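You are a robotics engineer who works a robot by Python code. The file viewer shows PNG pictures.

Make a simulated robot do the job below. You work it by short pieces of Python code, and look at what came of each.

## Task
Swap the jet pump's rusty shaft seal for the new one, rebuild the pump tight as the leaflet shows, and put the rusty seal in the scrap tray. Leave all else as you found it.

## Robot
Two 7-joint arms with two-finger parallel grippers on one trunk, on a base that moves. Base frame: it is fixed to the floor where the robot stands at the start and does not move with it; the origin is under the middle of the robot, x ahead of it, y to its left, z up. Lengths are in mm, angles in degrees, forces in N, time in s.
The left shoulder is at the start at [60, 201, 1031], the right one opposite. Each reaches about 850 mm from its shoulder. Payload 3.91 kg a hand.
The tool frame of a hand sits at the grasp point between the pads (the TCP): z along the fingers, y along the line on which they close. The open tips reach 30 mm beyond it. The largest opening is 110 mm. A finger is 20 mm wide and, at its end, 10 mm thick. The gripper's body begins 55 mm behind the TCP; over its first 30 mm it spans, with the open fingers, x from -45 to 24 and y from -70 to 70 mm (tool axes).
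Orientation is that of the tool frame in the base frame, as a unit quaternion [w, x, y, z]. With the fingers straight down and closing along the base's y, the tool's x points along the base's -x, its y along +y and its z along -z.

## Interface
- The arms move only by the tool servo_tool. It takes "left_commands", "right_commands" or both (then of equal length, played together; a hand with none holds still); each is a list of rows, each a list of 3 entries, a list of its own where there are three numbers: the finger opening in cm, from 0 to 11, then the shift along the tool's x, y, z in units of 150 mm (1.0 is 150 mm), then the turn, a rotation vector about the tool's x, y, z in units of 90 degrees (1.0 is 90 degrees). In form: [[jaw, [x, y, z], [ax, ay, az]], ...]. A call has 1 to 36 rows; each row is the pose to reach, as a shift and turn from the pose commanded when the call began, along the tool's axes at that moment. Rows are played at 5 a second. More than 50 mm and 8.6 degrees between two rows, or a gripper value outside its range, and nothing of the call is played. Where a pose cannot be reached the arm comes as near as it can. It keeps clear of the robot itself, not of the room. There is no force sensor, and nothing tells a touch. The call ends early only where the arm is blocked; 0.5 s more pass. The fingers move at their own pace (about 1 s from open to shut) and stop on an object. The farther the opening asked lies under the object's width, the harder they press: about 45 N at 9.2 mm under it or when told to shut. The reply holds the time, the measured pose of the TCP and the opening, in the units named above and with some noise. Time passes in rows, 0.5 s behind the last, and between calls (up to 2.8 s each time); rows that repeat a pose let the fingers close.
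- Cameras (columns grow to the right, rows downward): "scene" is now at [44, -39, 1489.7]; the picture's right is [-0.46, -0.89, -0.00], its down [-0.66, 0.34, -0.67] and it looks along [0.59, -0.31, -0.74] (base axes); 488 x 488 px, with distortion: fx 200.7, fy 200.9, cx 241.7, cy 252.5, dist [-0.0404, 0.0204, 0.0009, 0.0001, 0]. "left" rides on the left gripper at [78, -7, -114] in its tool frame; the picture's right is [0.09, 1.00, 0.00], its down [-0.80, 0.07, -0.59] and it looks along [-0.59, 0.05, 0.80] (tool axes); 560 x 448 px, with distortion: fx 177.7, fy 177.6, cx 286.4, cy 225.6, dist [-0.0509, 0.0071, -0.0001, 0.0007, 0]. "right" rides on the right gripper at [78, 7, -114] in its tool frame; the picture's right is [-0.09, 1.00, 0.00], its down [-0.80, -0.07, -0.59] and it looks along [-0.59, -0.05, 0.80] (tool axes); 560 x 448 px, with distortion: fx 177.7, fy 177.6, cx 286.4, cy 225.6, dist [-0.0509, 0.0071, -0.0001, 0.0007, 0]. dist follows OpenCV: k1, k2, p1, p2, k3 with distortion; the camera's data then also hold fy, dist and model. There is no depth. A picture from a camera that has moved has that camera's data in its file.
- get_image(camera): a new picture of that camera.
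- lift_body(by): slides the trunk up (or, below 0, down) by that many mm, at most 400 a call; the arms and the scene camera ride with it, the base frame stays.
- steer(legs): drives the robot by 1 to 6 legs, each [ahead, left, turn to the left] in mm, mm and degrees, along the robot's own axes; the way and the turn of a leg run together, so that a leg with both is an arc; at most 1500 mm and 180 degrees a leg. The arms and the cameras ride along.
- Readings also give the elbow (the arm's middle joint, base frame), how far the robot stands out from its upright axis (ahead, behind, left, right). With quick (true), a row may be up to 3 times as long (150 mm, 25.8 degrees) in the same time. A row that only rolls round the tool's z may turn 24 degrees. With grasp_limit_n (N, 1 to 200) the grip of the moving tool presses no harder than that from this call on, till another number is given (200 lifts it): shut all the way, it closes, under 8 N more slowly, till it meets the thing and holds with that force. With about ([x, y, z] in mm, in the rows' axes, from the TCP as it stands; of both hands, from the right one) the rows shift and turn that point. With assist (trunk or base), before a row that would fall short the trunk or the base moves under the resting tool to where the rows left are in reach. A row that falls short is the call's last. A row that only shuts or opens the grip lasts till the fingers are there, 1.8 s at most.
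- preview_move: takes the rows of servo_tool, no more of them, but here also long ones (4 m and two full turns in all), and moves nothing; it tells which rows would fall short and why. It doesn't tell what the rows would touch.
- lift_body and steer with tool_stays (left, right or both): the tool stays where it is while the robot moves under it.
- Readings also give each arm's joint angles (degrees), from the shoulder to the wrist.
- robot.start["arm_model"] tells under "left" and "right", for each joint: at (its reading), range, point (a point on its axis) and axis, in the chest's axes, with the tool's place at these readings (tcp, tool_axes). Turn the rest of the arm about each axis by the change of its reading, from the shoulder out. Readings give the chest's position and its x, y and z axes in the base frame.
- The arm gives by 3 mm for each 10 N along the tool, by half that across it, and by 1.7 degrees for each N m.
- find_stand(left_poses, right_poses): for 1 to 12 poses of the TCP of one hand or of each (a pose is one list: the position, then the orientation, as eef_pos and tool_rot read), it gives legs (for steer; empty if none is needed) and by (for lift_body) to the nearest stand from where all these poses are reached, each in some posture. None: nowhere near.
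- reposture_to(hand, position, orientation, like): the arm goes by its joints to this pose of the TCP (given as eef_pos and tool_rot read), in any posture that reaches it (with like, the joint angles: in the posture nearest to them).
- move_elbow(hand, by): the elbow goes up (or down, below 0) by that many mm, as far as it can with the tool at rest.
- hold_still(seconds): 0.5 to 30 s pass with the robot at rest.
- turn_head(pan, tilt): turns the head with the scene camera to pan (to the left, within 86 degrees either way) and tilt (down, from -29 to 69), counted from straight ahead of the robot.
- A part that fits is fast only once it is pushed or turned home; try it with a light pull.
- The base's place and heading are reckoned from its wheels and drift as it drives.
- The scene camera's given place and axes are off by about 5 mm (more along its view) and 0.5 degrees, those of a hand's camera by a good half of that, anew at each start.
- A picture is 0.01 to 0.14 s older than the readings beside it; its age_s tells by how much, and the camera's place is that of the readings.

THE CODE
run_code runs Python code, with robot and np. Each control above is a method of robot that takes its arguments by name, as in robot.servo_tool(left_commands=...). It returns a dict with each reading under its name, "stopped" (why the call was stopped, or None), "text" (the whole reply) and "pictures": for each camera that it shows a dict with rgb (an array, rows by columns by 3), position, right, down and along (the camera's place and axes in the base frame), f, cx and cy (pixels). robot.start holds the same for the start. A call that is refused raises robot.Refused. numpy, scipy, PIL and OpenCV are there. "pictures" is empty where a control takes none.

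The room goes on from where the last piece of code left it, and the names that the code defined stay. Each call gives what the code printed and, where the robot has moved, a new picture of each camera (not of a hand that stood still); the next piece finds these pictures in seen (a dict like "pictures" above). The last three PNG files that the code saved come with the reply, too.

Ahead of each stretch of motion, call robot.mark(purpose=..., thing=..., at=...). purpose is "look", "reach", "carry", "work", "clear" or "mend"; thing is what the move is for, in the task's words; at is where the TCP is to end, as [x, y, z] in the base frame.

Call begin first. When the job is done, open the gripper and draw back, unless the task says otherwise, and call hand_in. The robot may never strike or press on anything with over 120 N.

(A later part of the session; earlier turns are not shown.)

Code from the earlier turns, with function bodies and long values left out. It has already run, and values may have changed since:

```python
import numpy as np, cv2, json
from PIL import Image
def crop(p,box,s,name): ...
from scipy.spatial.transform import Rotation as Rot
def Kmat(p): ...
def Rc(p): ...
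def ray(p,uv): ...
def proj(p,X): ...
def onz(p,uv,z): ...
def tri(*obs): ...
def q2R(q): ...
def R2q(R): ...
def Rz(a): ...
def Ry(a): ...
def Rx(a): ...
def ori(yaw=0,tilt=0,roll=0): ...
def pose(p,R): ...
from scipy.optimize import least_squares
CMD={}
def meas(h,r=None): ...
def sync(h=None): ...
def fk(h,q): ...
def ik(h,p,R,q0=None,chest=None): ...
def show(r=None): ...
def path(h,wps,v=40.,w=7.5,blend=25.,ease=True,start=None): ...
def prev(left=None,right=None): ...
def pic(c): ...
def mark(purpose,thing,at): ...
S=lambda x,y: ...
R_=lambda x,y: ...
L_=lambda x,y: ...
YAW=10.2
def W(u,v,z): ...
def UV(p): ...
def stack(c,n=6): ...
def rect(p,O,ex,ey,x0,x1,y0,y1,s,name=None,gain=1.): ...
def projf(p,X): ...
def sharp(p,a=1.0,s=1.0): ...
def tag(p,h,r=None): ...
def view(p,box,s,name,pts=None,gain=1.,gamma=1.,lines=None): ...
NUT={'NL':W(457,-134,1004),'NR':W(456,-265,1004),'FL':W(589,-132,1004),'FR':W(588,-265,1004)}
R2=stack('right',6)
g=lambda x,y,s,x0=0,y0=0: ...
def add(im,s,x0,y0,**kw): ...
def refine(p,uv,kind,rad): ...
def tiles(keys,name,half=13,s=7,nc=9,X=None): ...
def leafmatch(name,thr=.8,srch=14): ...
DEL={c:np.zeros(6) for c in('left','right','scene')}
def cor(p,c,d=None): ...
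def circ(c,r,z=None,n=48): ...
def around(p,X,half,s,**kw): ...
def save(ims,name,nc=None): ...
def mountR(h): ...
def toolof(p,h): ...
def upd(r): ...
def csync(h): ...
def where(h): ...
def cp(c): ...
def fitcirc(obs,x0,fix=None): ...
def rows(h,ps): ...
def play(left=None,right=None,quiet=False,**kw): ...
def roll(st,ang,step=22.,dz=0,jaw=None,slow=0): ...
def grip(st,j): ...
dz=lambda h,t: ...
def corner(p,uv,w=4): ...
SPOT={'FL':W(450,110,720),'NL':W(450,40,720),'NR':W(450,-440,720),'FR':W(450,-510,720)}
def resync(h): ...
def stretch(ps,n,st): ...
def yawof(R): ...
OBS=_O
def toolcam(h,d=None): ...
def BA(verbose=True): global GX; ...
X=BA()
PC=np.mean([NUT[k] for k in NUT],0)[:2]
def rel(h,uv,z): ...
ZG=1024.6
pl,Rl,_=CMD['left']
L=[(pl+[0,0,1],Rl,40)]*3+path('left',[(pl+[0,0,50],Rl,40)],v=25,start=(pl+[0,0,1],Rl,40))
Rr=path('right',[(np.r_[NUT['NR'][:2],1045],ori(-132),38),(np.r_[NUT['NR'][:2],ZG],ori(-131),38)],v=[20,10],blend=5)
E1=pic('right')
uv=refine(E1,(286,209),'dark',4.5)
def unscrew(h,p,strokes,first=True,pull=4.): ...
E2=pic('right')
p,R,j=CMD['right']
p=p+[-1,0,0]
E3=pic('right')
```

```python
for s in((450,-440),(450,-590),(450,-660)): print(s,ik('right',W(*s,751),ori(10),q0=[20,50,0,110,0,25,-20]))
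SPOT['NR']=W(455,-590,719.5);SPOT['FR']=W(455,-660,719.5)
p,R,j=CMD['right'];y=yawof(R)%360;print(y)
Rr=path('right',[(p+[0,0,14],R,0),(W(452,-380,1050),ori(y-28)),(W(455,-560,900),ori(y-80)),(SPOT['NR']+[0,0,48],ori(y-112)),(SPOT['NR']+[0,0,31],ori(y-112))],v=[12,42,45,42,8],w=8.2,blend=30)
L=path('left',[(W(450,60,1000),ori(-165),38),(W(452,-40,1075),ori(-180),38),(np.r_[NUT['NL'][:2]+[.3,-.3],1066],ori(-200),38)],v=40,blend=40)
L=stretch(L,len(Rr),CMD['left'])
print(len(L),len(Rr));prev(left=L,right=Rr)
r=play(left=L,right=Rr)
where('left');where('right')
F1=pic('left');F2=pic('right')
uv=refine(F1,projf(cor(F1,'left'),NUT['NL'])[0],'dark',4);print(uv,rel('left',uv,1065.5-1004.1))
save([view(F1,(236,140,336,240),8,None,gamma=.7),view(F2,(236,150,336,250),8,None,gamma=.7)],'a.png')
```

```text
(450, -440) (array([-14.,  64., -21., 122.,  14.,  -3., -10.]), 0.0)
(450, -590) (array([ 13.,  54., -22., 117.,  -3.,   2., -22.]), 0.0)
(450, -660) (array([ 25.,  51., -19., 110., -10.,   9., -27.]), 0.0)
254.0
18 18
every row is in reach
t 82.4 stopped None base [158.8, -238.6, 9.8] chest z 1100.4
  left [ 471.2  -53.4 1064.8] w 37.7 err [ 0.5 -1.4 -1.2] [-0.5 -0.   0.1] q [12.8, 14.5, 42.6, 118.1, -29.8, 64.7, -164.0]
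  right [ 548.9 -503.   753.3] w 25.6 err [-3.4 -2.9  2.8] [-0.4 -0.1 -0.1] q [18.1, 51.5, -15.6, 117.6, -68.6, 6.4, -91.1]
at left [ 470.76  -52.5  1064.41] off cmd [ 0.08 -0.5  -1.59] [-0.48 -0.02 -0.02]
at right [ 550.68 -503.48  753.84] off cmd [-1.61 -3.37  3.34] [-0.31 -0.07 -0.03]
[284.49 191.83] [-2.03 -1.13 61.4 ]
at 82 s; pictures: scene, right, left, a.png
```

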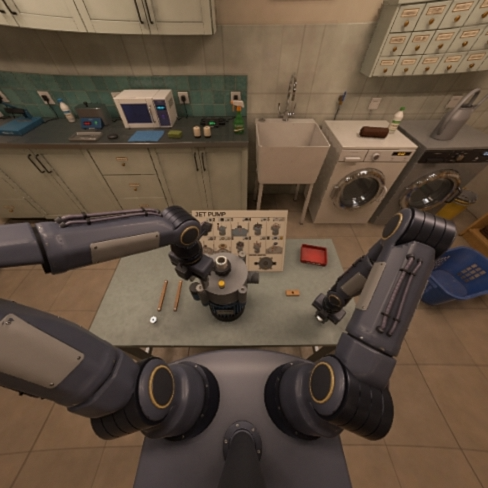

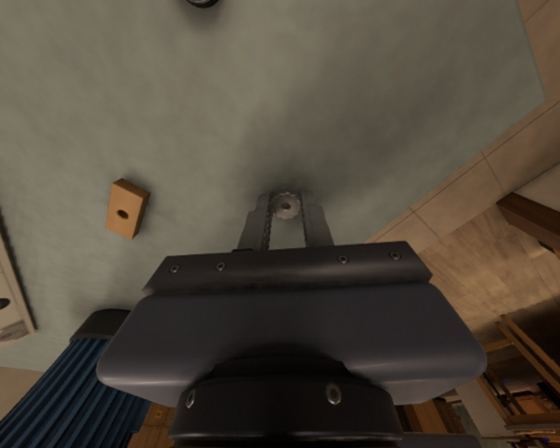

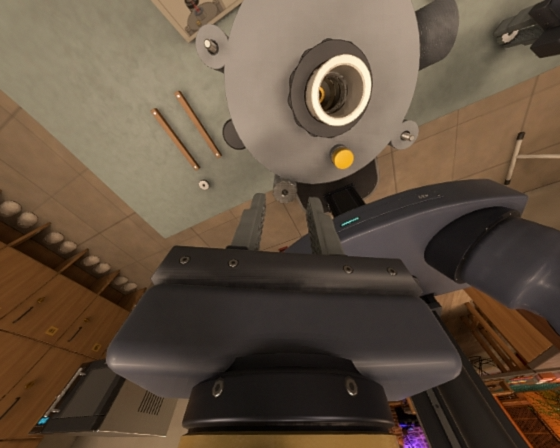

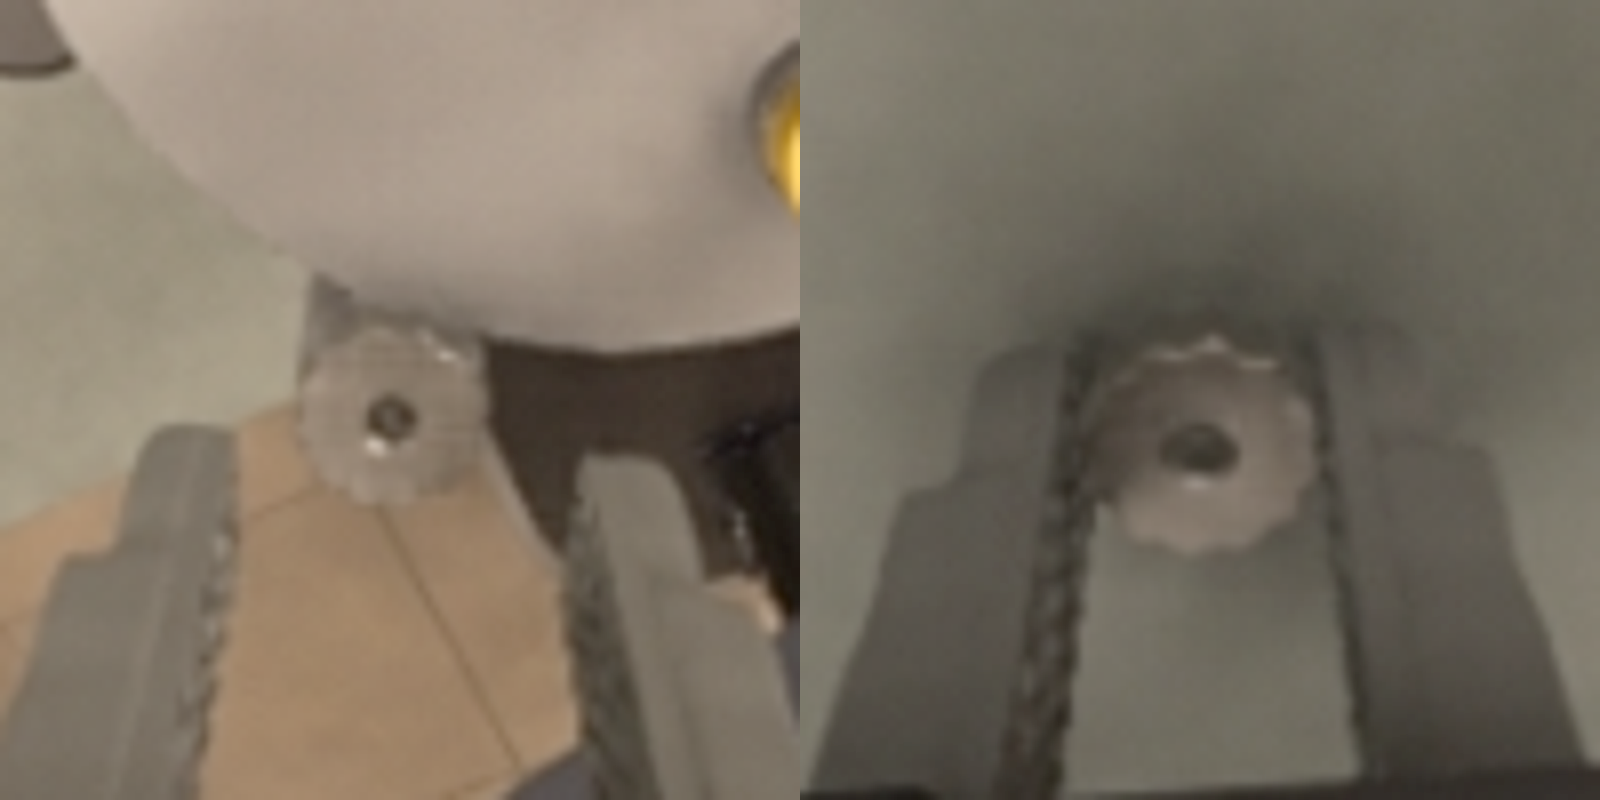

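```python
SPOT['NR']=np.r_[549.8,-503.2,720]+CMD['right'][1]@[1.5,0,0]
pr,Rr_,_=CMD['right']
Rr=[(pr+[0,0,2.5],Rr_,40)]*3+path('right',[(pr+[0,0,45],Rr_,40)],v=25,start=(pr+[0,0,2.5],Rr_,40))
p,R,j=CMD['left'];q=p+R@[-1.8,-.9,0]
L=path('left',[(np.r_[q[:2],1045],R,38),(np.r_[q[:2],ZG+1],R,38)],v=[16,9],blend=5)
mark('reach','casing nut (near left)',L[-1][0])
play(left=L,right=Rr)
G1=pic('left');uv=refine(G1,(286,209),'dark',4.5);print(uv,rel('left',uv,20.5))
view(G1,(246,170,326,250),9,'a.png',gamma=.7)
prev(left=roll(CMD['left'],385,step=20))
```

```text
t 84.6 stopped None base [158.8, -238.6, 9.8] chest z 1098.6
  left [ 470.2  -49.8 1022. ] w 37.7 err [ 0.9  0.7 -3.6] [-0.5  0.1  0.1] q [12.7, 18.7, 40.0, 122.2, -35.1, 58.3, -160.4]
  right [ 550.1 -502.1  796.3] w 40.5 err [-2.2 -2.   0.8] [0.  0.  0.1] q [24.9, 42.3, -4.7, 120.7, -63.0, 16.2, -99.3]
[287.88 209.12] [ 1.27  1.79 20.5 ]
every row is in reach
at 85 s; pictures: scene, right, left, a.png
```

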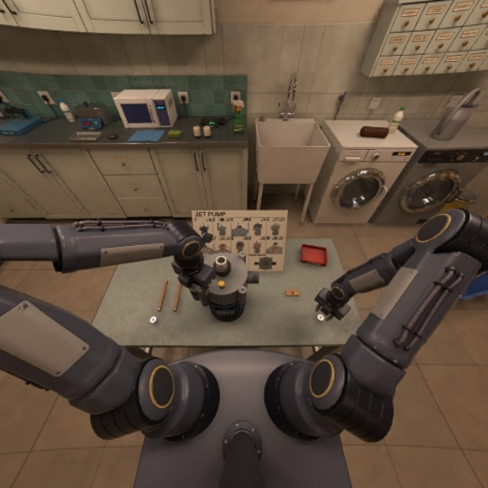

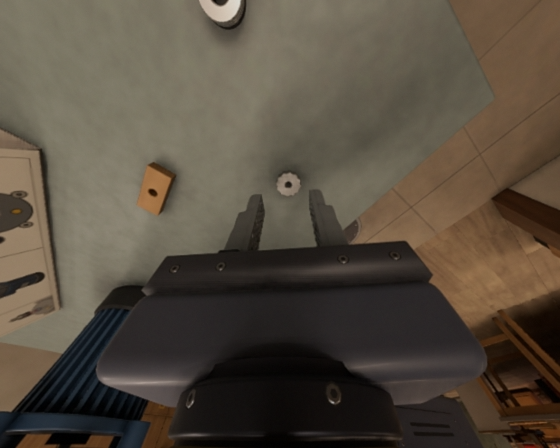

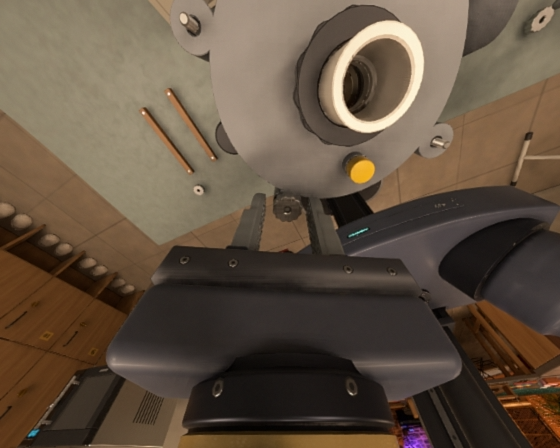

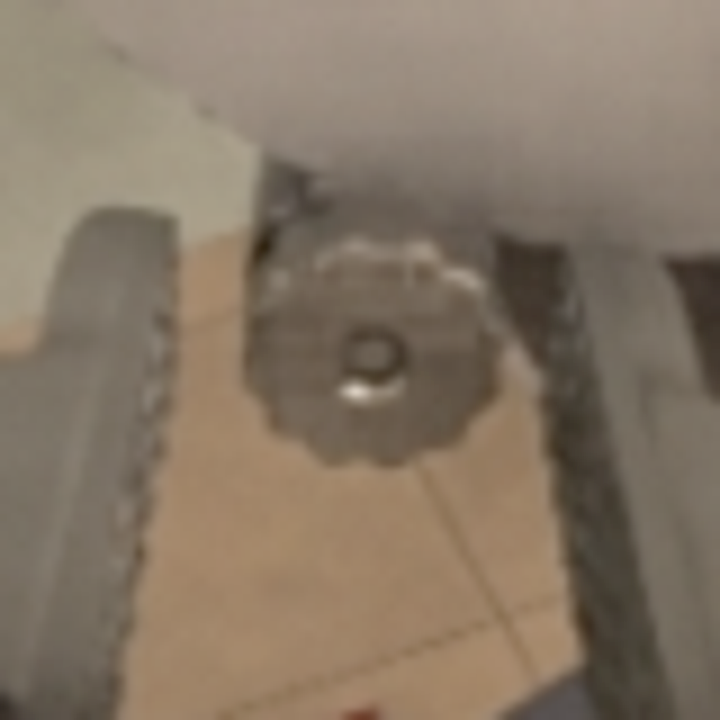

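```python
G1=pic('left');where('left')
def pnp(h,p,obs,sp=(1.,.12)):
    Xs=np.array([X[k] if isinstance(k,str) else k for k,_ in obs]);U=np.array([u for _,u in obs],float)
    f=lambda e:np.r_[((projf(cor(p,h,DEL[h]+e),Xs)-U)/.3).ravel(),e[:3]/sp[0],e[3:]/sp[1]]
    s=least_squares(f,np.zeros(6),loss='soft_l1',f_scale=2);q=cor(p,h,s.x);t,R=toolof(q,h)
    print('pnp',h,t,'off cmd',t-CMD[h][0],Rot.from_matrix(R@CMD[h][1].T).as_rotvec(degrees=True),'res',(s.fun[:-6]*.3).round(1));return cor(p,h,DEL[h]+s.x),t,R
def auto(h,p,ks):
    q=cor(p,h);out=[]
    for k in ks:
        u=projf(q,X[k])[0]
        if not(6<u[0]<553 and 6<u[1]<240): continue
        d=np.linalg.norm(X[k]-q['position'])
        if k=='yel': out.append((k,refine(p,u,'yel',1900/d+3)))
        elif k[0]=='b': out.append((k,refine(p,u,'spot',max(2,700/d))))
        else: out.append((k,refine(p,u,'dark',max(3,700/d))))
    return out
ob=auto('left',G1,['b1n','b1f','b2n','b2f'])+[('NL',g(373,355,9,246,170)),('yel',(361.5,170.3))]
q,t,R=pnp('left',G1,ob)
view(q,(130,0,470,230),5,'a.png',[X[k] for k in X if k[0]!='l'],gamma=.8,lines=[circ(X['inl'],18),circ(X['yel'],8),circ(X['NR'],13,992),circ(X['FL'],13,992)]);
```

```text
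at left [ 470.08  -50.59 1023.8 ] off cmd [ 0.79 -0.05 -1.8 ] [-0.4   0.1   0.09]
pnp left [ 469.85  -50.37 1025.38] off cmd [ 0.56  0.17 -0.22] [-0.4   0.02  0.07] res [ 0.3 -0.1 -0.4 -0.4  0.1  0.1 -0.   0.2 -0.1 -0.1  0.1  0.2]
at 85 s; pictures: a.png
```

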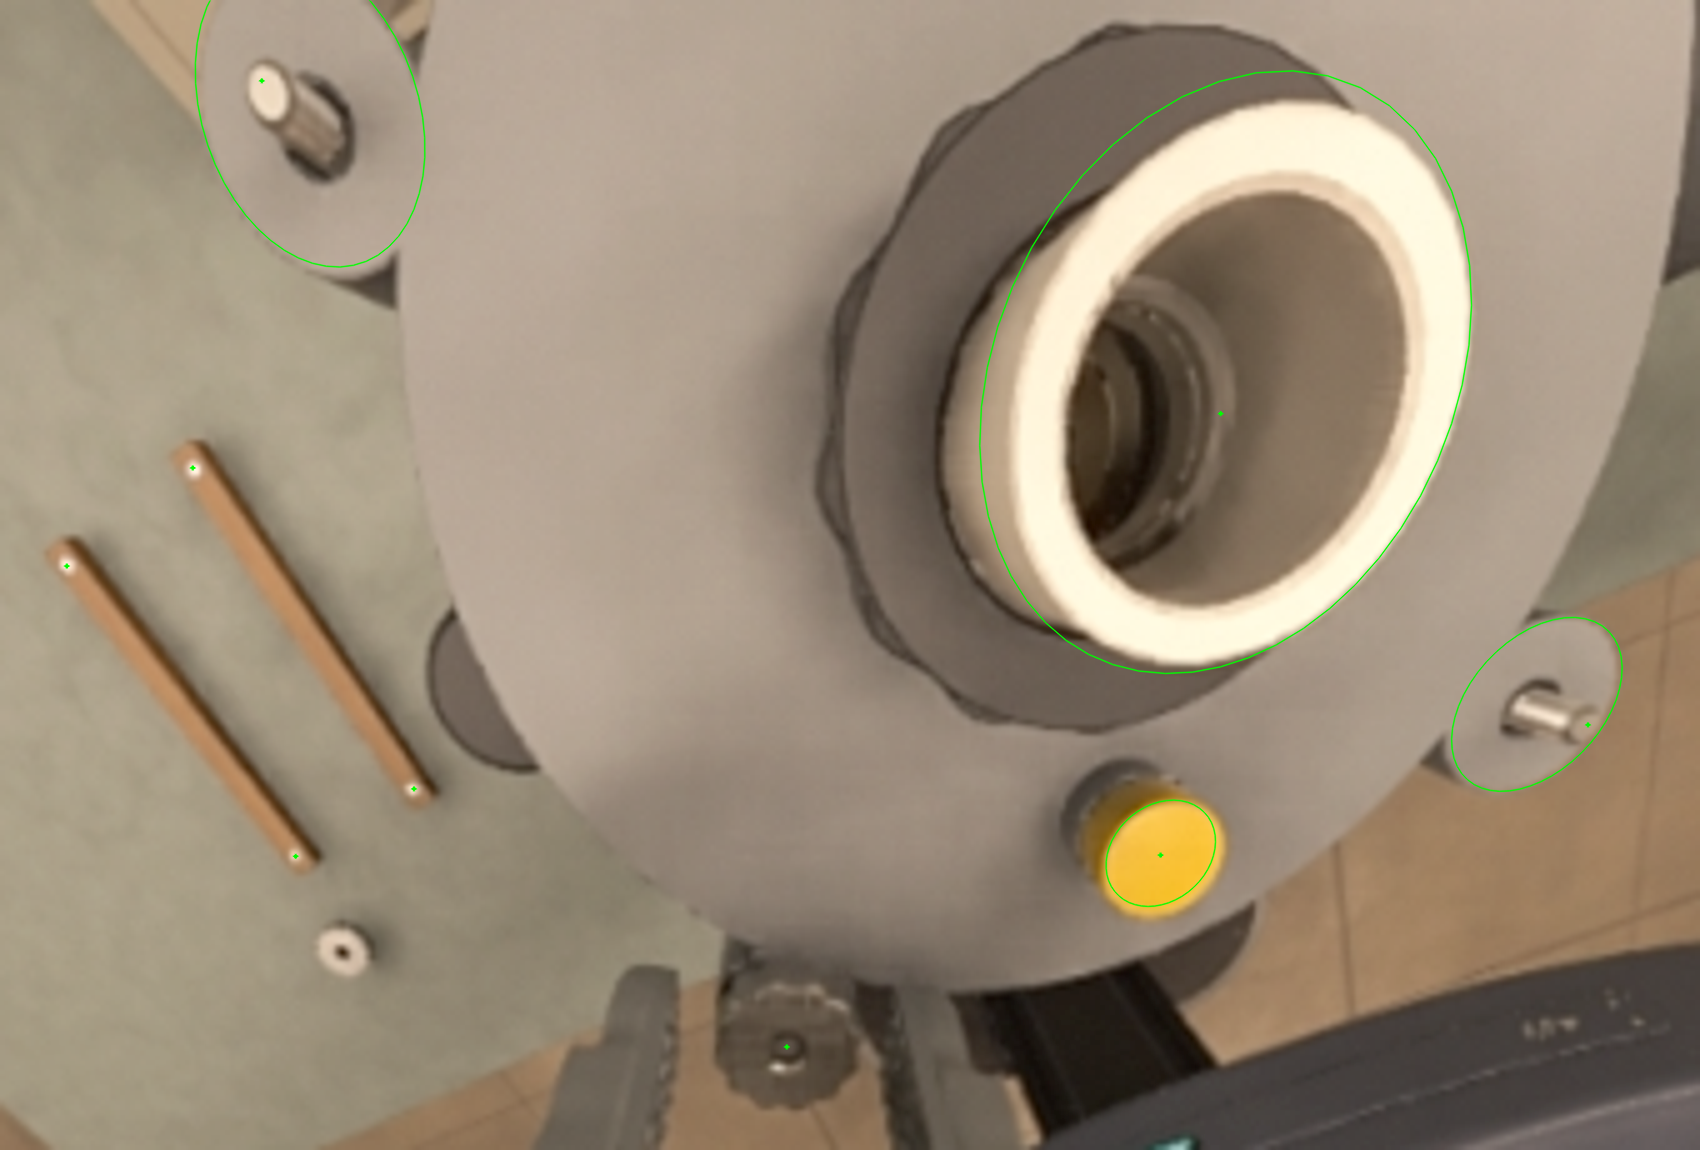

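```python
def unscrew(h,p,strokes,first=True,pull=4.,other=None):
    R=CMD[h][1];j=CMD[h][2];p=np.array(p,float);o='left' if h=='right' else 'right'
    a=[(p,R,j)] if np.linalg.norm(p-CMD[h][0])>.3 else []
    for i,(ang,back) in enumerate(strokes):
        fin=i==len(strokes)-1
        a+=[(p,R,0)];kw={}
        if fin: p=p+[0,0,pull];a+=[(p,R,0)]
        a+=roll(a[-1],ang,step=23.5,slow=2 if(i==0 and first) else 0);R=a[-1][1]
        if fin:
            a+=[(p+[0,0,2],R,0)]
            if other: kw[o]=[tuple(CMD[o])]+stretch(other,len(a)-1,CMD[o])
        r=play(**{h:a},**kw,quiet=True);t,Rm=meas(h)
        print('stroke',i,r['clock'],t,'w',r[h+'_gripper_width'],'err',t-CMD[h][0],Rot.from_matrix(Rm@R.T).as_rotvec(degrees=True),r[h+'_joint angles'])
        if r['stopped'] or fin or r[h+'_gripper_width']<20: return r
        a=[(p,R,36)];p=p+[0,0,ang/360];a+=[(p,R,36)]
        a+=roll(a[-1],-back,step=23.8);R=a[-1][1]
        r=play(**{h:a},quiet=True);a=[]
        if r['stopped']: return r
mark('work','casing nut (near left)',CMD['left'][0])
p=CMD['left'][0]+CMD['left'][1]@[.6,1.2,0]+[0,0,.3]
Rr=path('right',[(W(500,-560,950),ori(75),38),(W(575,-490,1062),ori(5),38)],w=8.1,blend=60);print(len(Rr))
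r=unscrew('left',p,[(385,385),(385,385),(385,0)],other=Rr);show();where('left')
G2=pic('left');save([view(E,(256,175,316,235),12,None,gamma=.7) for E in(G1,G2)],'a.png')
```

```text
18
stroke 0 90.1 [ 471.2  -51.6 1026.3] w 24.1 err [1.76 0.27 0.4 ] [-0.35  0.21  0.27] [-78.8, 34.1, -72.2, 121.8, 16.5, 51.3, 173.5]
stroke 1 99.3 [ 471.1  -50.8 1027.8] w 25.8 err [1.66 1.07 0.83] [-0.46 -0.02  0.16] [-82.7, 43.3, -81.6, 121.9, 28.7, 55.3, 161.2]
stroke 2 109.0 [ 472.   -52.7 1032.4] w 24.0 err [ 2.56 -0.83 -1.64] [-0.12  0.11  0.16] [-84.1, 44.3, -83.5, 121.2, 29.0, 57.2, 161.0]
t 109.0 stopped None base [158.8, -238.5, 9.8] chest z 1100.6
  left [ 472.   -52.7 1032.4] w 24.0 err [ 2.6 -0.8 -1.6] [-0.1  0.1  0.2] q [-84.1, 44.3, -83.5, 121.2, 29.0, 57.2, 161.0]
  right [ 649.5 -380.7 1062.8] w 37.4 err [-3.2 -0.3  0.8] [-0.1  0.2 -0.1] q [-10.5, 21.8, -7.5, 96.4, -19.1, 64.6, 17.2]
at left [ 470.2   -51.67 1033.98] off cmd [ 0.75  0.2  -0.06] [-0.13  0.04  0.25]
at 109 s; pictures: scene, right, left, a.png
```

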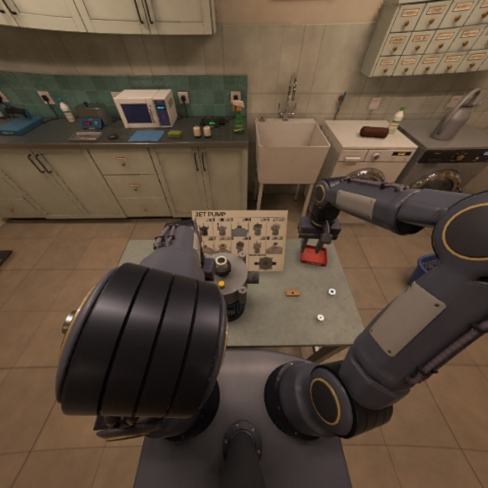

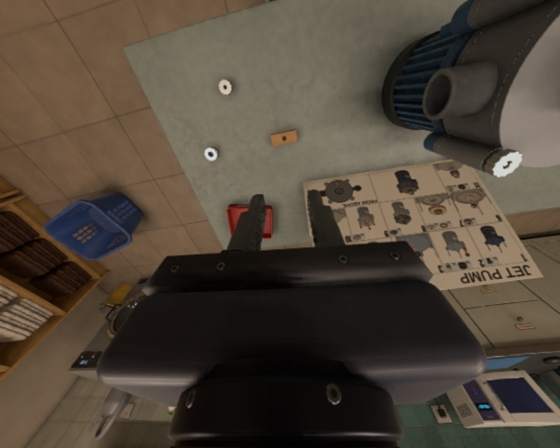

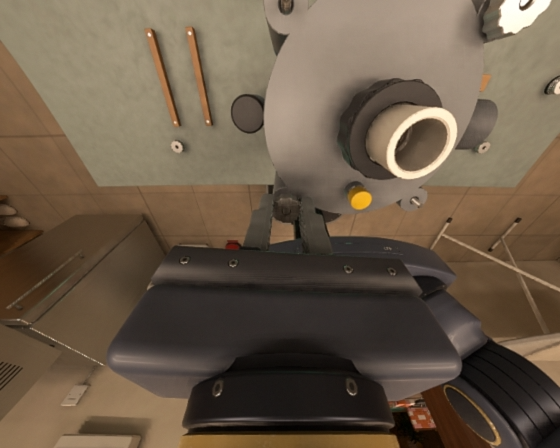

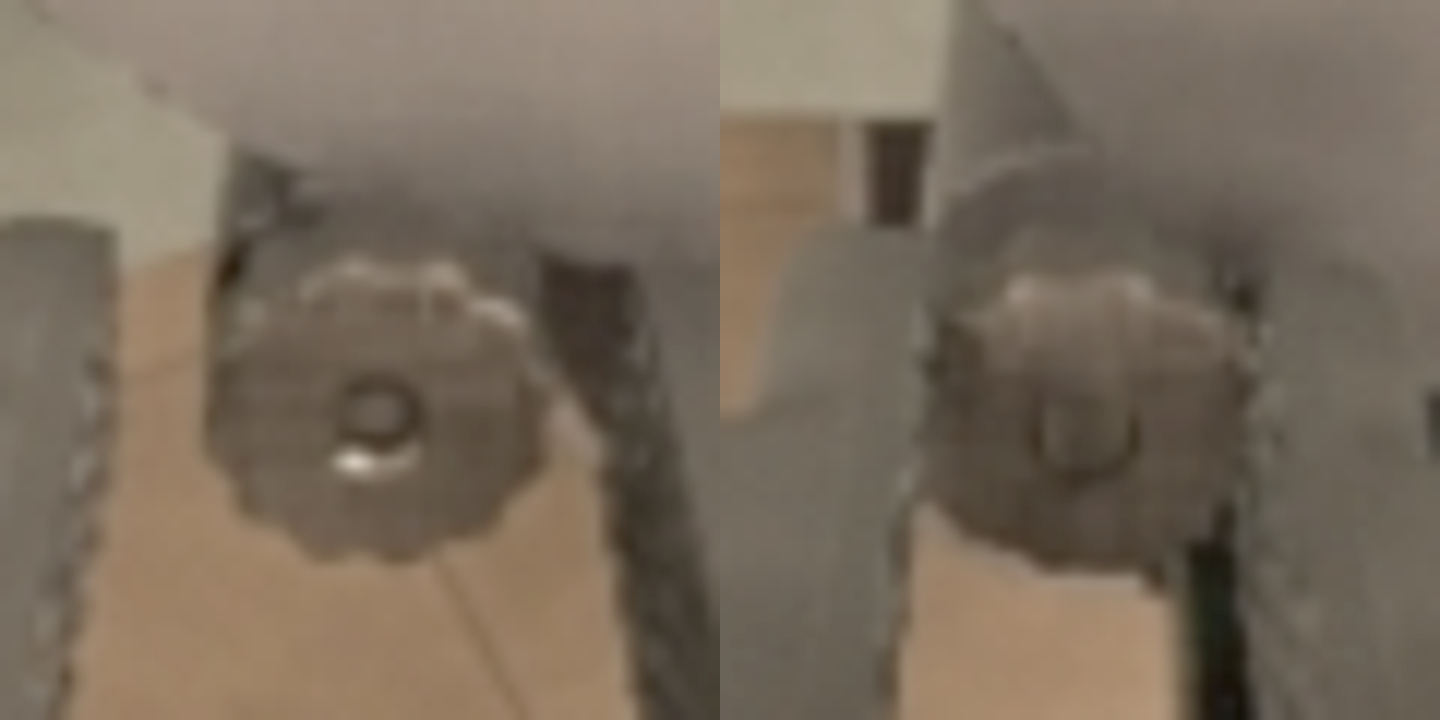

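```python
resync('right')
p,R,j=CMD['left'];y=yawof(R)%360;print(y)
SPOT['NL']=W(450,40,720)
L=path('left',[(p+[1,0,18],R,0),(W(452,-30,1052),ori(y-28)),(W(450,40,900),ori(y-80)),(SPOT['NL']+[0,0,48],ori(y-112)),(SPOT['NL']+[0,0,32],ori(y-112))],v=[12,42,45,42,8],w=8.2,blend=30)
Rr=path('right',[(np.r_[NUT['FR'][:2],1066],ori(-142),38)],w=8.2)
n=max(len(L),len(Rr));L=stretch(L,n,CMD['left']);Rr=stretch(Rr,n,CMD['right'])
print(len(L),len(Rr));prev(left=L,right=Rr)
mark('carry','casing nut (near left)',L[-1][0])
r=play(left=L,right=Rr)
where('left');where('right')
H1=pic('left');H2=pic('right')
uv=refine(H2,projf(cor(H2,'right'),NUT['FR'])[0],'dark',4);print(uv,rel('right',uv,1066-1004.1))
save([view(H1,(236,150,336,250),8,None,gamma=.7),view(H2,(236,140,336,240),8,None,gamma=.7)],'a.png')
```

```text
resync right [-2.26 -0.5   0.57] [-0.05  0.2  -0.03]
185.0
19 19
every row is in reach
t 113.8 stopped None base [158.8, -238.6, 9.8] chest z 1101.2
  left [437.1 117.6 753.9] w 24.0 err [ 1.3 -1.5  1.9] [-0.5  0.2  0.1] q [7.2, 54.8, -22.9, 120.1, 2.1, 0.5, 41.2]
  right [ 621.3 -158.  1065.9] w 37.4 err [-1.   0.2 -0.1] [ 0.  -0.4 -0.1] q [-53.5, 44.0, -36.1, 83.9, 6.2, 66.5, 173.0]
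at left [436.38 116.6  754.38] off cmd [ 0.58 -2.45  2.38] [-0.42  0.21  0.02]
at right [ 624.51 -158.31 1065.93] off cmd [ 2.24 -0.09 -0.07] [-0.01 -0.33  0.09]
[285.16 187.01] [ 0.46 -0.83 61.9 ]
at 114 s; pictures: scene, right, left, a.png
```

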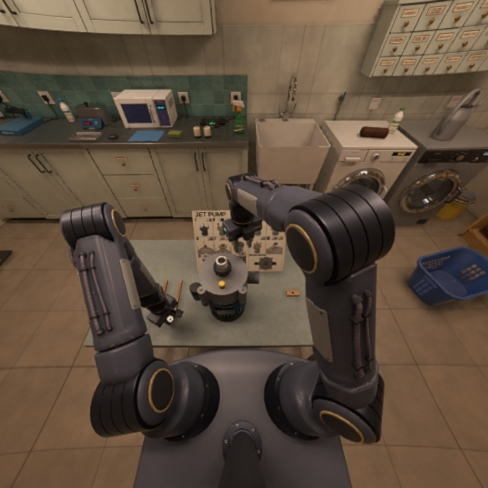

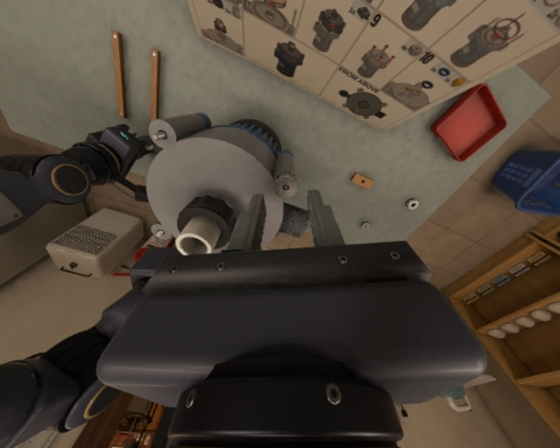

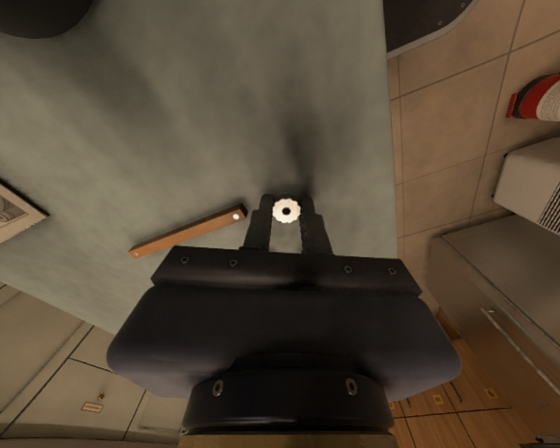

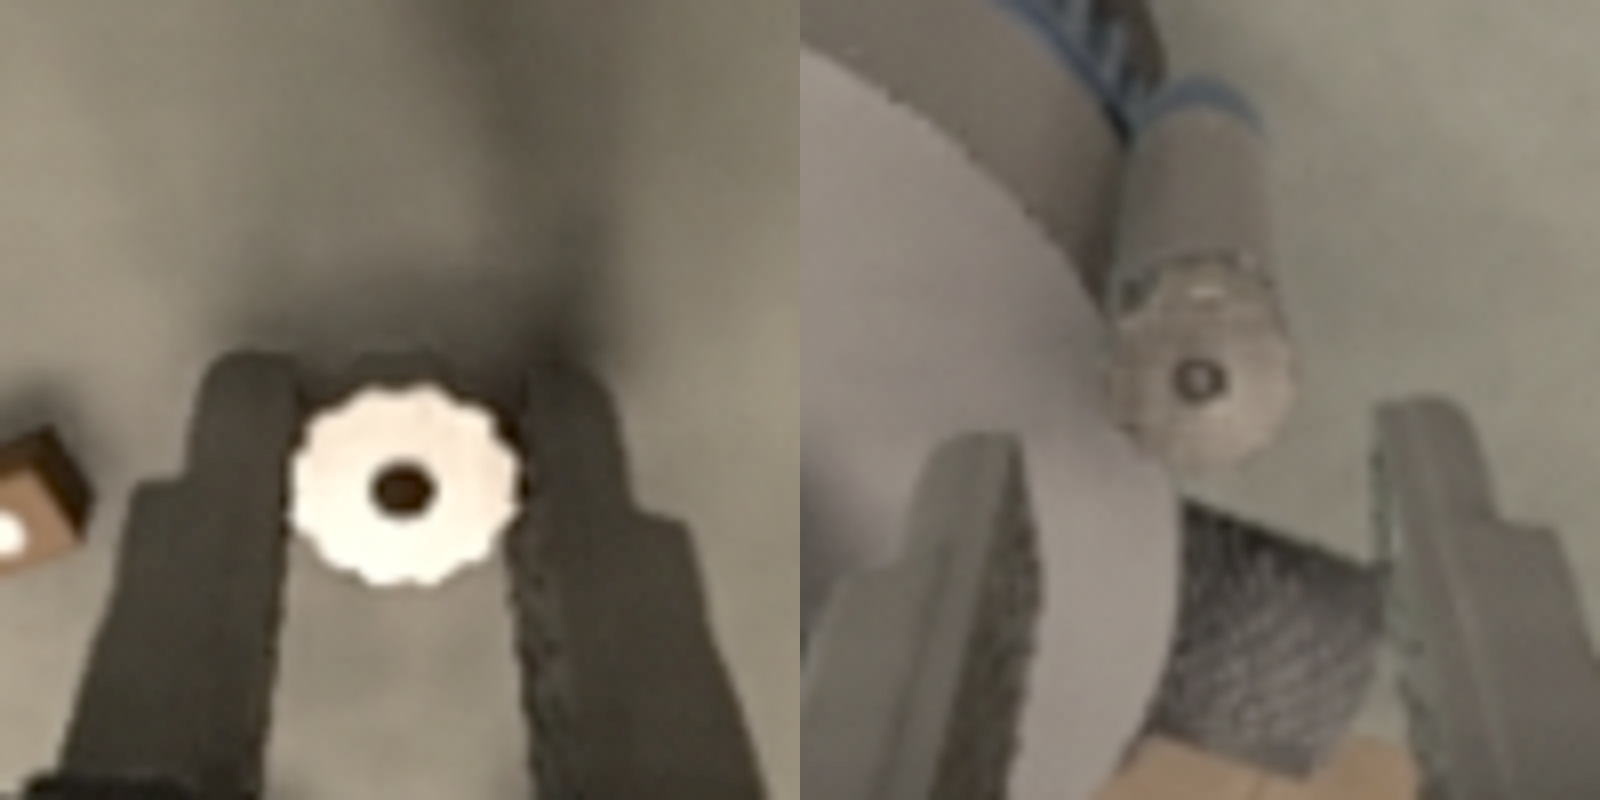

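```python
SPOT['NL']=np.r_[436.7,117.1,720]
pl,Rl,_=CMD['left']
L=[(pl+[0,0,2],Rl,38)]*3+path('left',[(pl+[0,0,45],Rl,38)],v=25,start=(pl+[0,0,2],Rl,38))
p,R,j=CMD['right'];q=p+R@[.5,-.6,0]
Rr=path('right',[(np.r_[q[:2],1045],R,38),(np.r_[q[:2],ZG],R,38)],v=[16,9],blend=5)
mark('reach','casing nut (far right)',Rr[-1][0])
play(left=L,right=Rr);where('right')
H3=pic('right');uv=refine(H3,(286,206),'dark',4.5);print(uv,rel('right',uv,20.5))
view(H3,(246,165,326,245),9,'a.png',gamma=.7)
prev(right=roll(CMD['right'],385,step=20))
```

```text
t 115.7 stopped None base [158.8, -238.6, 9.8] chest z 1100.8
  left [437.3 118.6 795.8] w 37.9 err [ 1.5 -0.5 -1.2] [-0.6  0.3  0.1] q [2.6, 47.3, -26.0, 123.4, 2.1, 5.7, 41.3]
  right [ 621.6 -156.4 1023.7] w 37.4 err [-0.7  1.  -0.9] [-0.  -0.3 -0.1] q [-58.1, 51.1, -46.1, 87.1, 17.6, 61.7, 164.7]
at right [ 623.11 -156.05 1023.57] off cmd [ 0.82  1.38 -1.03] [-0.06 -0.15  0.04]
[286.53 207.65] [-0.32  0.42 20.5 ]
every row is in reach
at 116 s; pictures: scene, right, left, a.png
```

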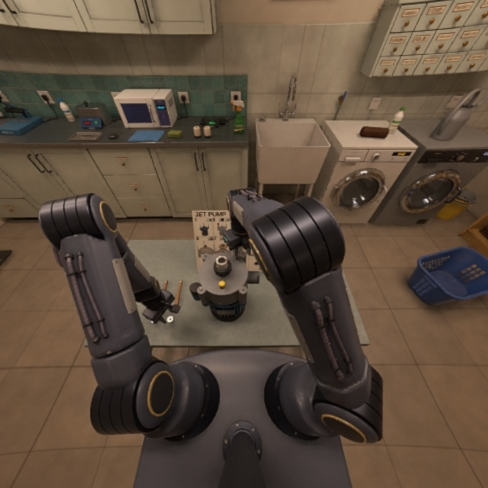

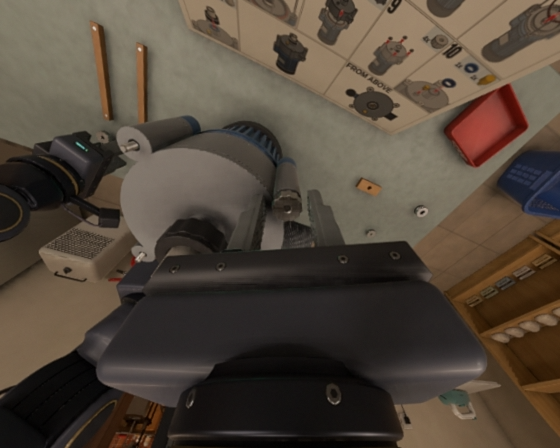

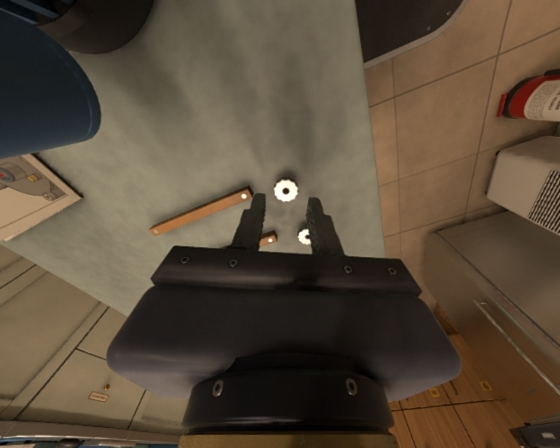

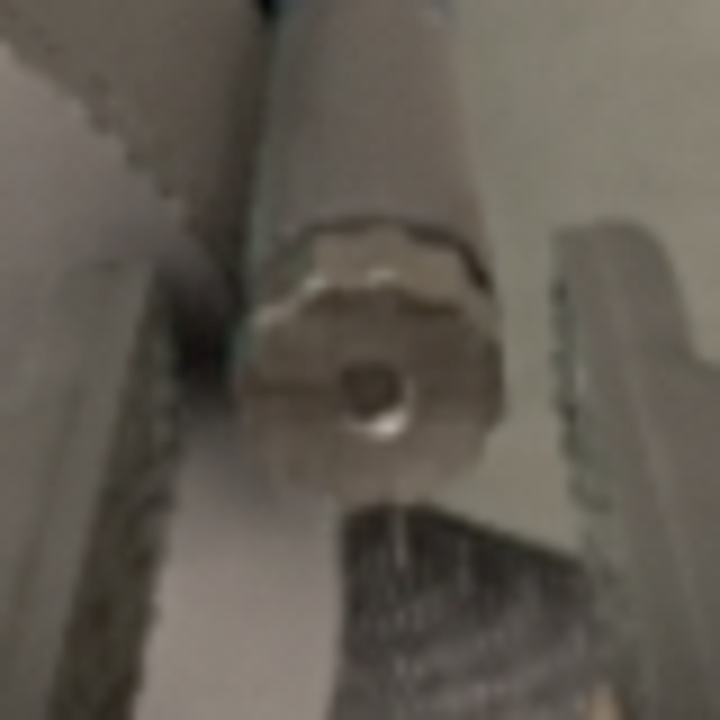

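```python
mark('work','casing nut (far right)',CMD['right'][0])
p=CMD['right'][0]+CMD['right'][1]@[-.3,.4,0]+[0,0,.6]
L=path('left',[(W(470,50,950),ori(55),80),(W(500,20,1100),ori(35),80)],v=20,blend=60)
r=unscrew('right',p,[(385,385),(385,385),(385,0)],other=L);show();where('right')
H4=pic('right');save([view(E,(256,175,316,235),12,None,gamma=.7) for E in(H3,H4)],'a.png')
```

```text
stroke 0 120.7 [ 622.3 -157.1 1024.8] w 23.9 err [-0.01  0.83 -0.4 ] [ 0.02 -0.26  0.18] [-1.7, 50.1, 44.3, 87.1, -50.2, 75.8, -172.6]
stroke 1 129.7 [ 622.3 -156.6 1028. ] w 25.7 err [-0.01  1.33  1.73] [ 0.28 -0.23  0.25] [-1.7, 50.1, 44.4, 87.0, -50.2, 75.9, -172.8]
stroke 2 139.2 [ 623.6 -157.2 1033.6] w 23.9 err [1.29 0.73 0.26] [ 0.16 -0.04 -0.17] [-1.7, 49.9, 45.0, 86.3, -49.9, 77.1, -172.7]
t 139.2 stopped None base [158.8, -238.5, 9.8] chest z 1100.2
  left [ 489.3  108.5 1098.3] w 80.2 err [ 0.7  0.3 -1.7] [-0.5  0.2 -0.1] q [-27.0, 7.1, -30.5, 106.1, -17.5, 67.8, 28.3]
  right [ 623.6 -157.2 1033.6] w 23.9 err [1.3 0.7 0.3] [ 0.2 -0.  -0.2] q [-1.7, 49.9, 45.0, 86.3, -49.9, 77.1, -172.7]
at right [ 623.08 -157.3  1033.3 ] off cmd [ 0.77  0.63 -0.04] [ 0.02  0.03 -0.01]
at 139 s; pictures: scene, right, left, a.png
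```

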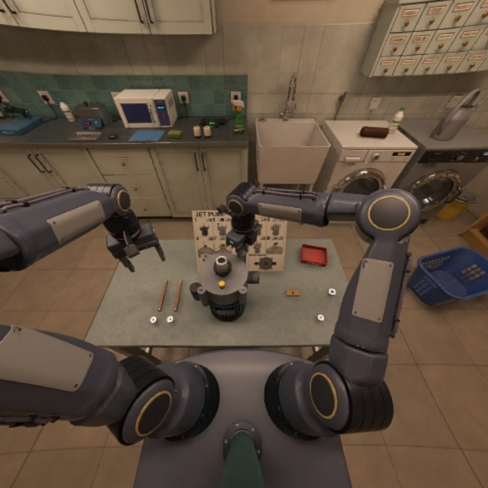

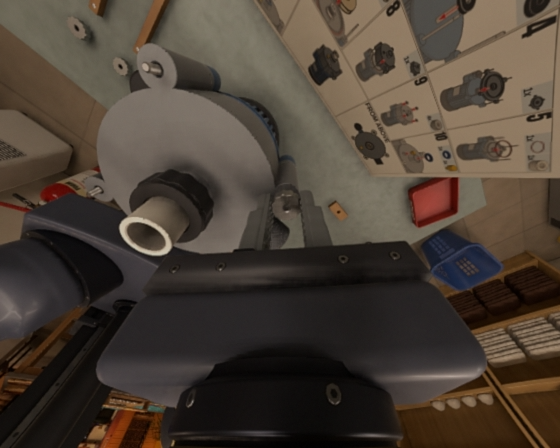

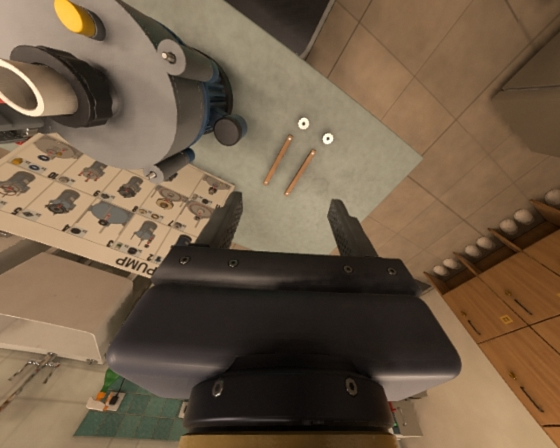

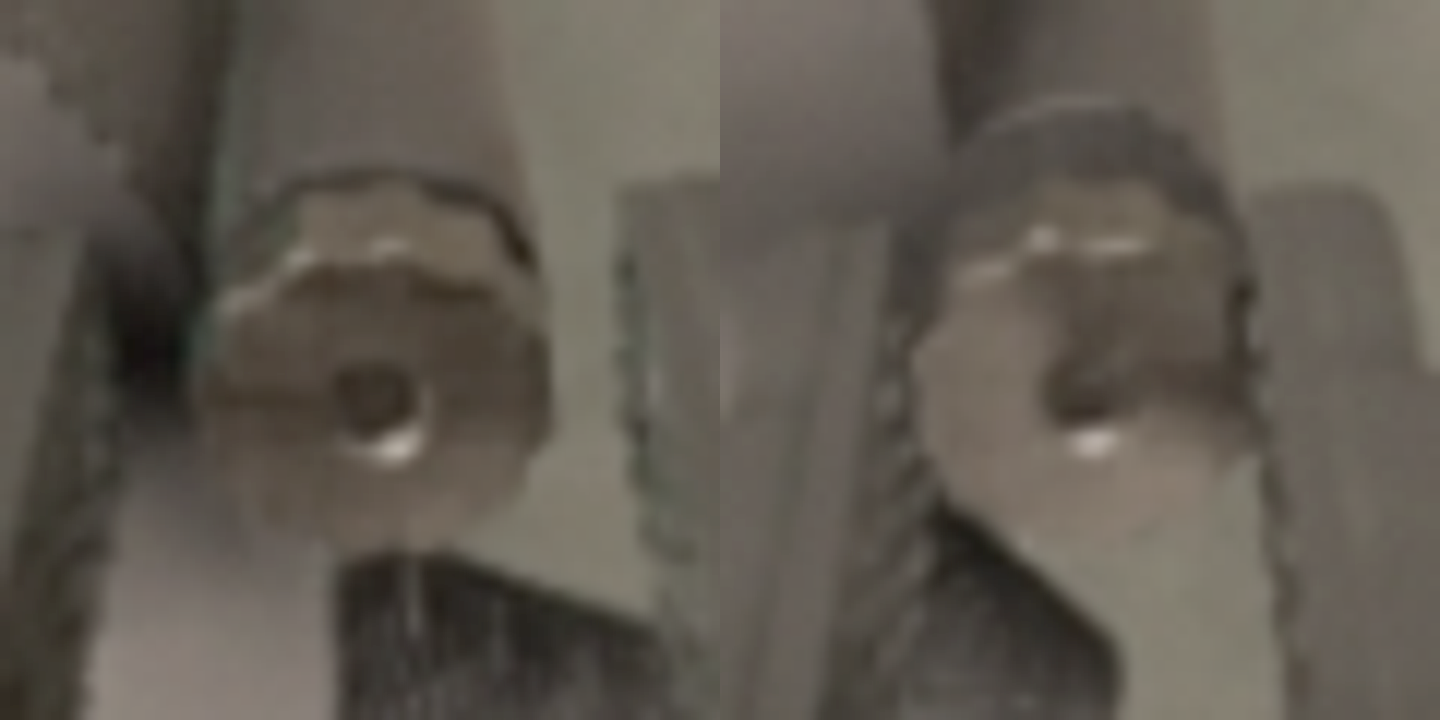

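```python
H5=pic('left');l=cor(H5,'left');r4=cor(H4,'right')
c=np.r_[PC,0]
def L_(zs): return [circ(c,r,z) for r,z in zs]
zs=[(28,1031),(28,1010),(17,1057),(82.5,992),(82.5,925)]
a=view(l,(0,0,260,200),4,None,gamma=.7,lines=L_(zs)+[circ(NUT['NL'],13,925)]);b=view(r4,(80,40,280,240),4,None,gamma=.7,lines=L_(zs)+[circ(NUT['FL'],13,925)])
Image.fromarray(np.hstack([a,b])).save('a.png')
view(cor(R2,'right'),(420,100,560,240),8,'b.png',gamma=.7,lines=[circ(NUT[k],13,z) for k in('NR','FR') for z in(925,)]+L_([(82.5,925)]));
```

```text
at 139 s; pictures: a.png, b.png
```

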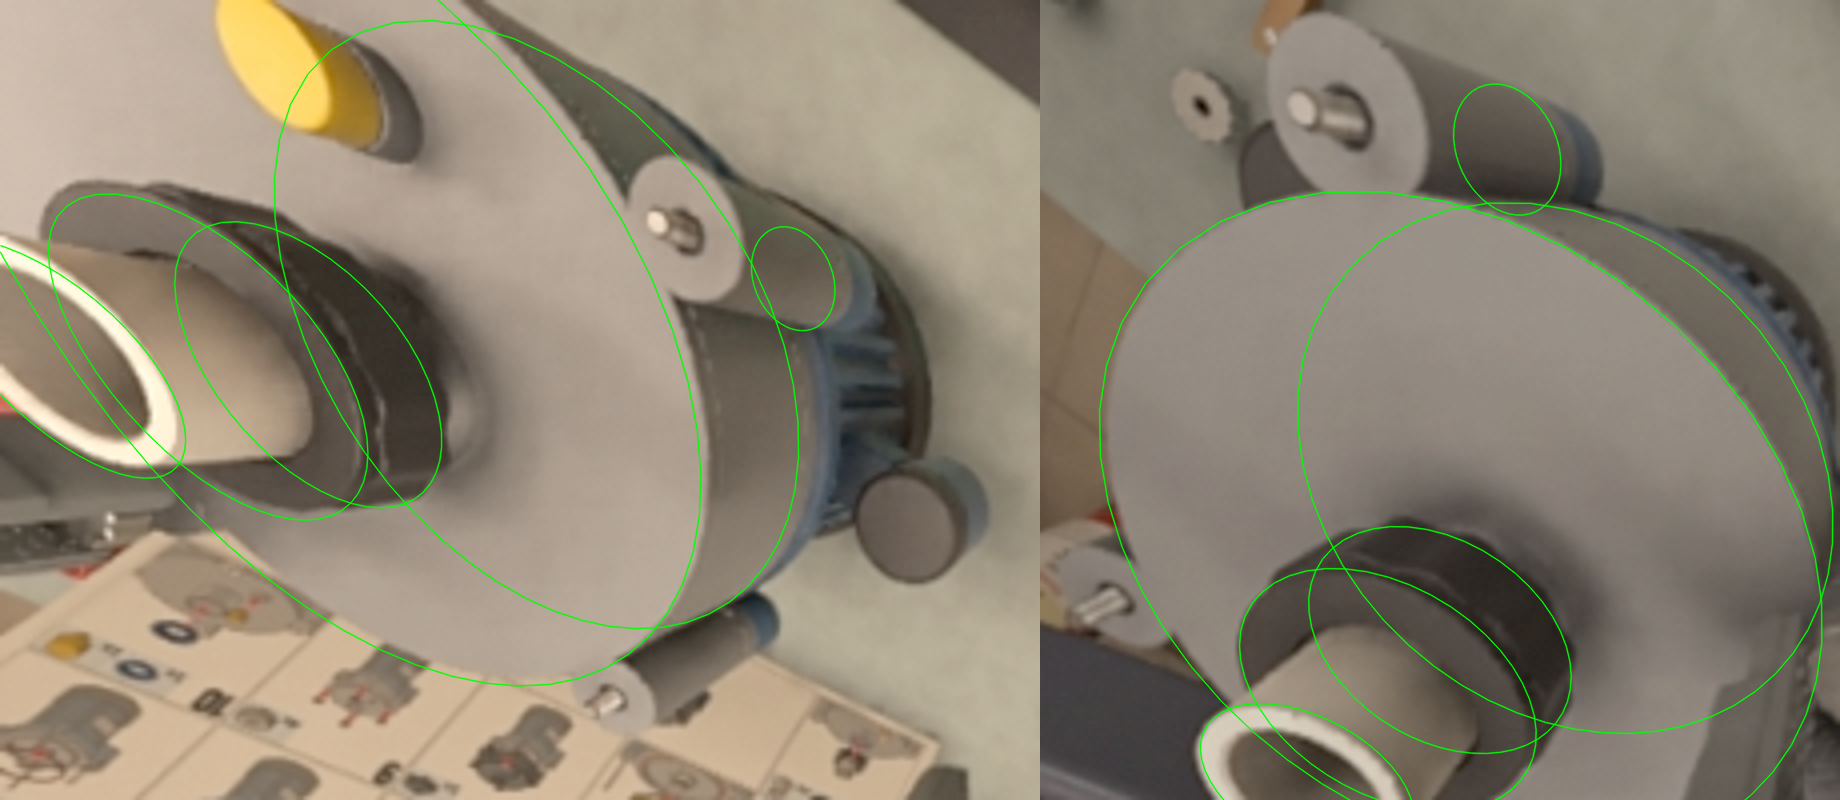

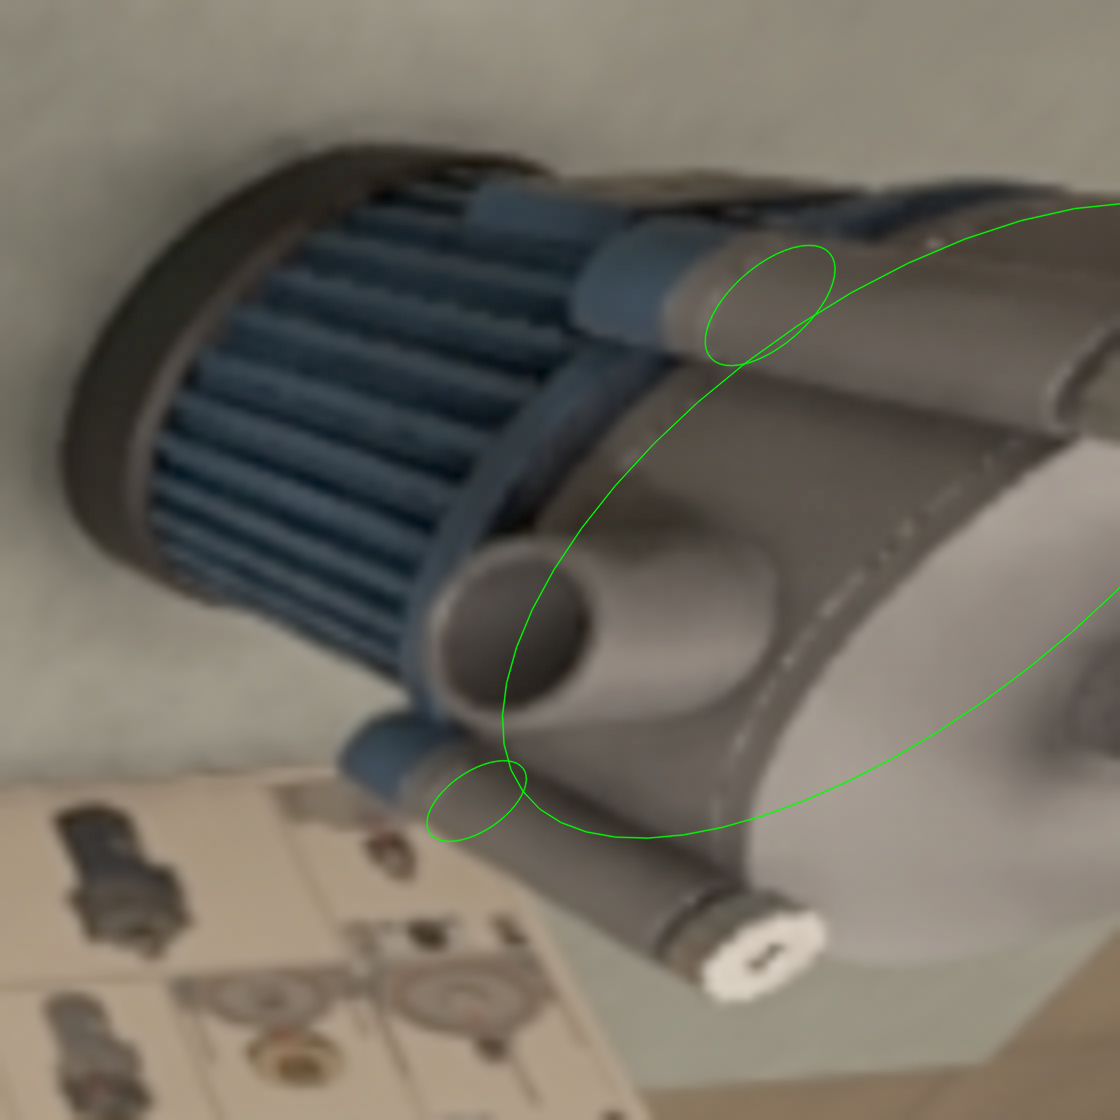

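```python
p,R,j=CMD['right'];y=yawof(R)%360;print(y)
Rr=path('right',[(p+[0,0,18],R,0),(W(570,-380,1052),ori(y-28)),(W(465,-640,900),ori(y-90)),(SPOT['FR']+[0,0,48],ori(y-122)),(SPOT['FR']+[0,0,32],ori(y-122))],v=[12,42,45,42,8],w=8.2,blend=30)
L=path('left',[(np.r_[PC+[-.7,0],1100],ori(YAW),80)],v=18)
L=[tuple(CMD['left'])]*(len(Rr)-len(L))+L
print(len(L),len(Rr));prev(left=L,right=Rr)
mark('carry','casing nut (far right)',Rr[-1][0])
r=play(left=L,right=Rr)
where('left');where('right')
I1=pic('left');I2=pic('right');l=cor(I1,'left')
save([view(l,(206,60,366,220),5,None,gamma=.7,lines=L_([(28,1031),(28,1006),(17,1057)])),view(I2,(236,150,336,250),8,None,gamma=.7)],'a.png')
```

```text
243.00000000000003
20 20
every row is in reach
t 144.3 stopped None base [158.8, -238.6, 9.8] chest z 1100.7
  left [ 545.8 -103.7 1099.6] w 80.2 err [ 0.2  1.3 -0.4] [-0.3  0.3  0.2] q [-41.3, 23.9, -14.5, 98.7, -12.5, 68.2, 33.6]
  right [ 566.8 -570.   752.9] w 23.9 err [ 2.1 -1.   1.4] [-0.3 -0.3  0.1] q [40.8, 48.2, 1.7, 110.3, -65.6, 18.4, -88.6]
at left [ 545.03 -104.56 1100.21] off cmd [-0.57  0.39  0.21] [-0.23  0.31  0.21]
at right [ 568.05 -570.41  752.65] off cmd [ 3.36 -1.41  1.15] [-0.33 -0.26  0.08]
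at 144 s; pictures: scene, right, left, a.png
```

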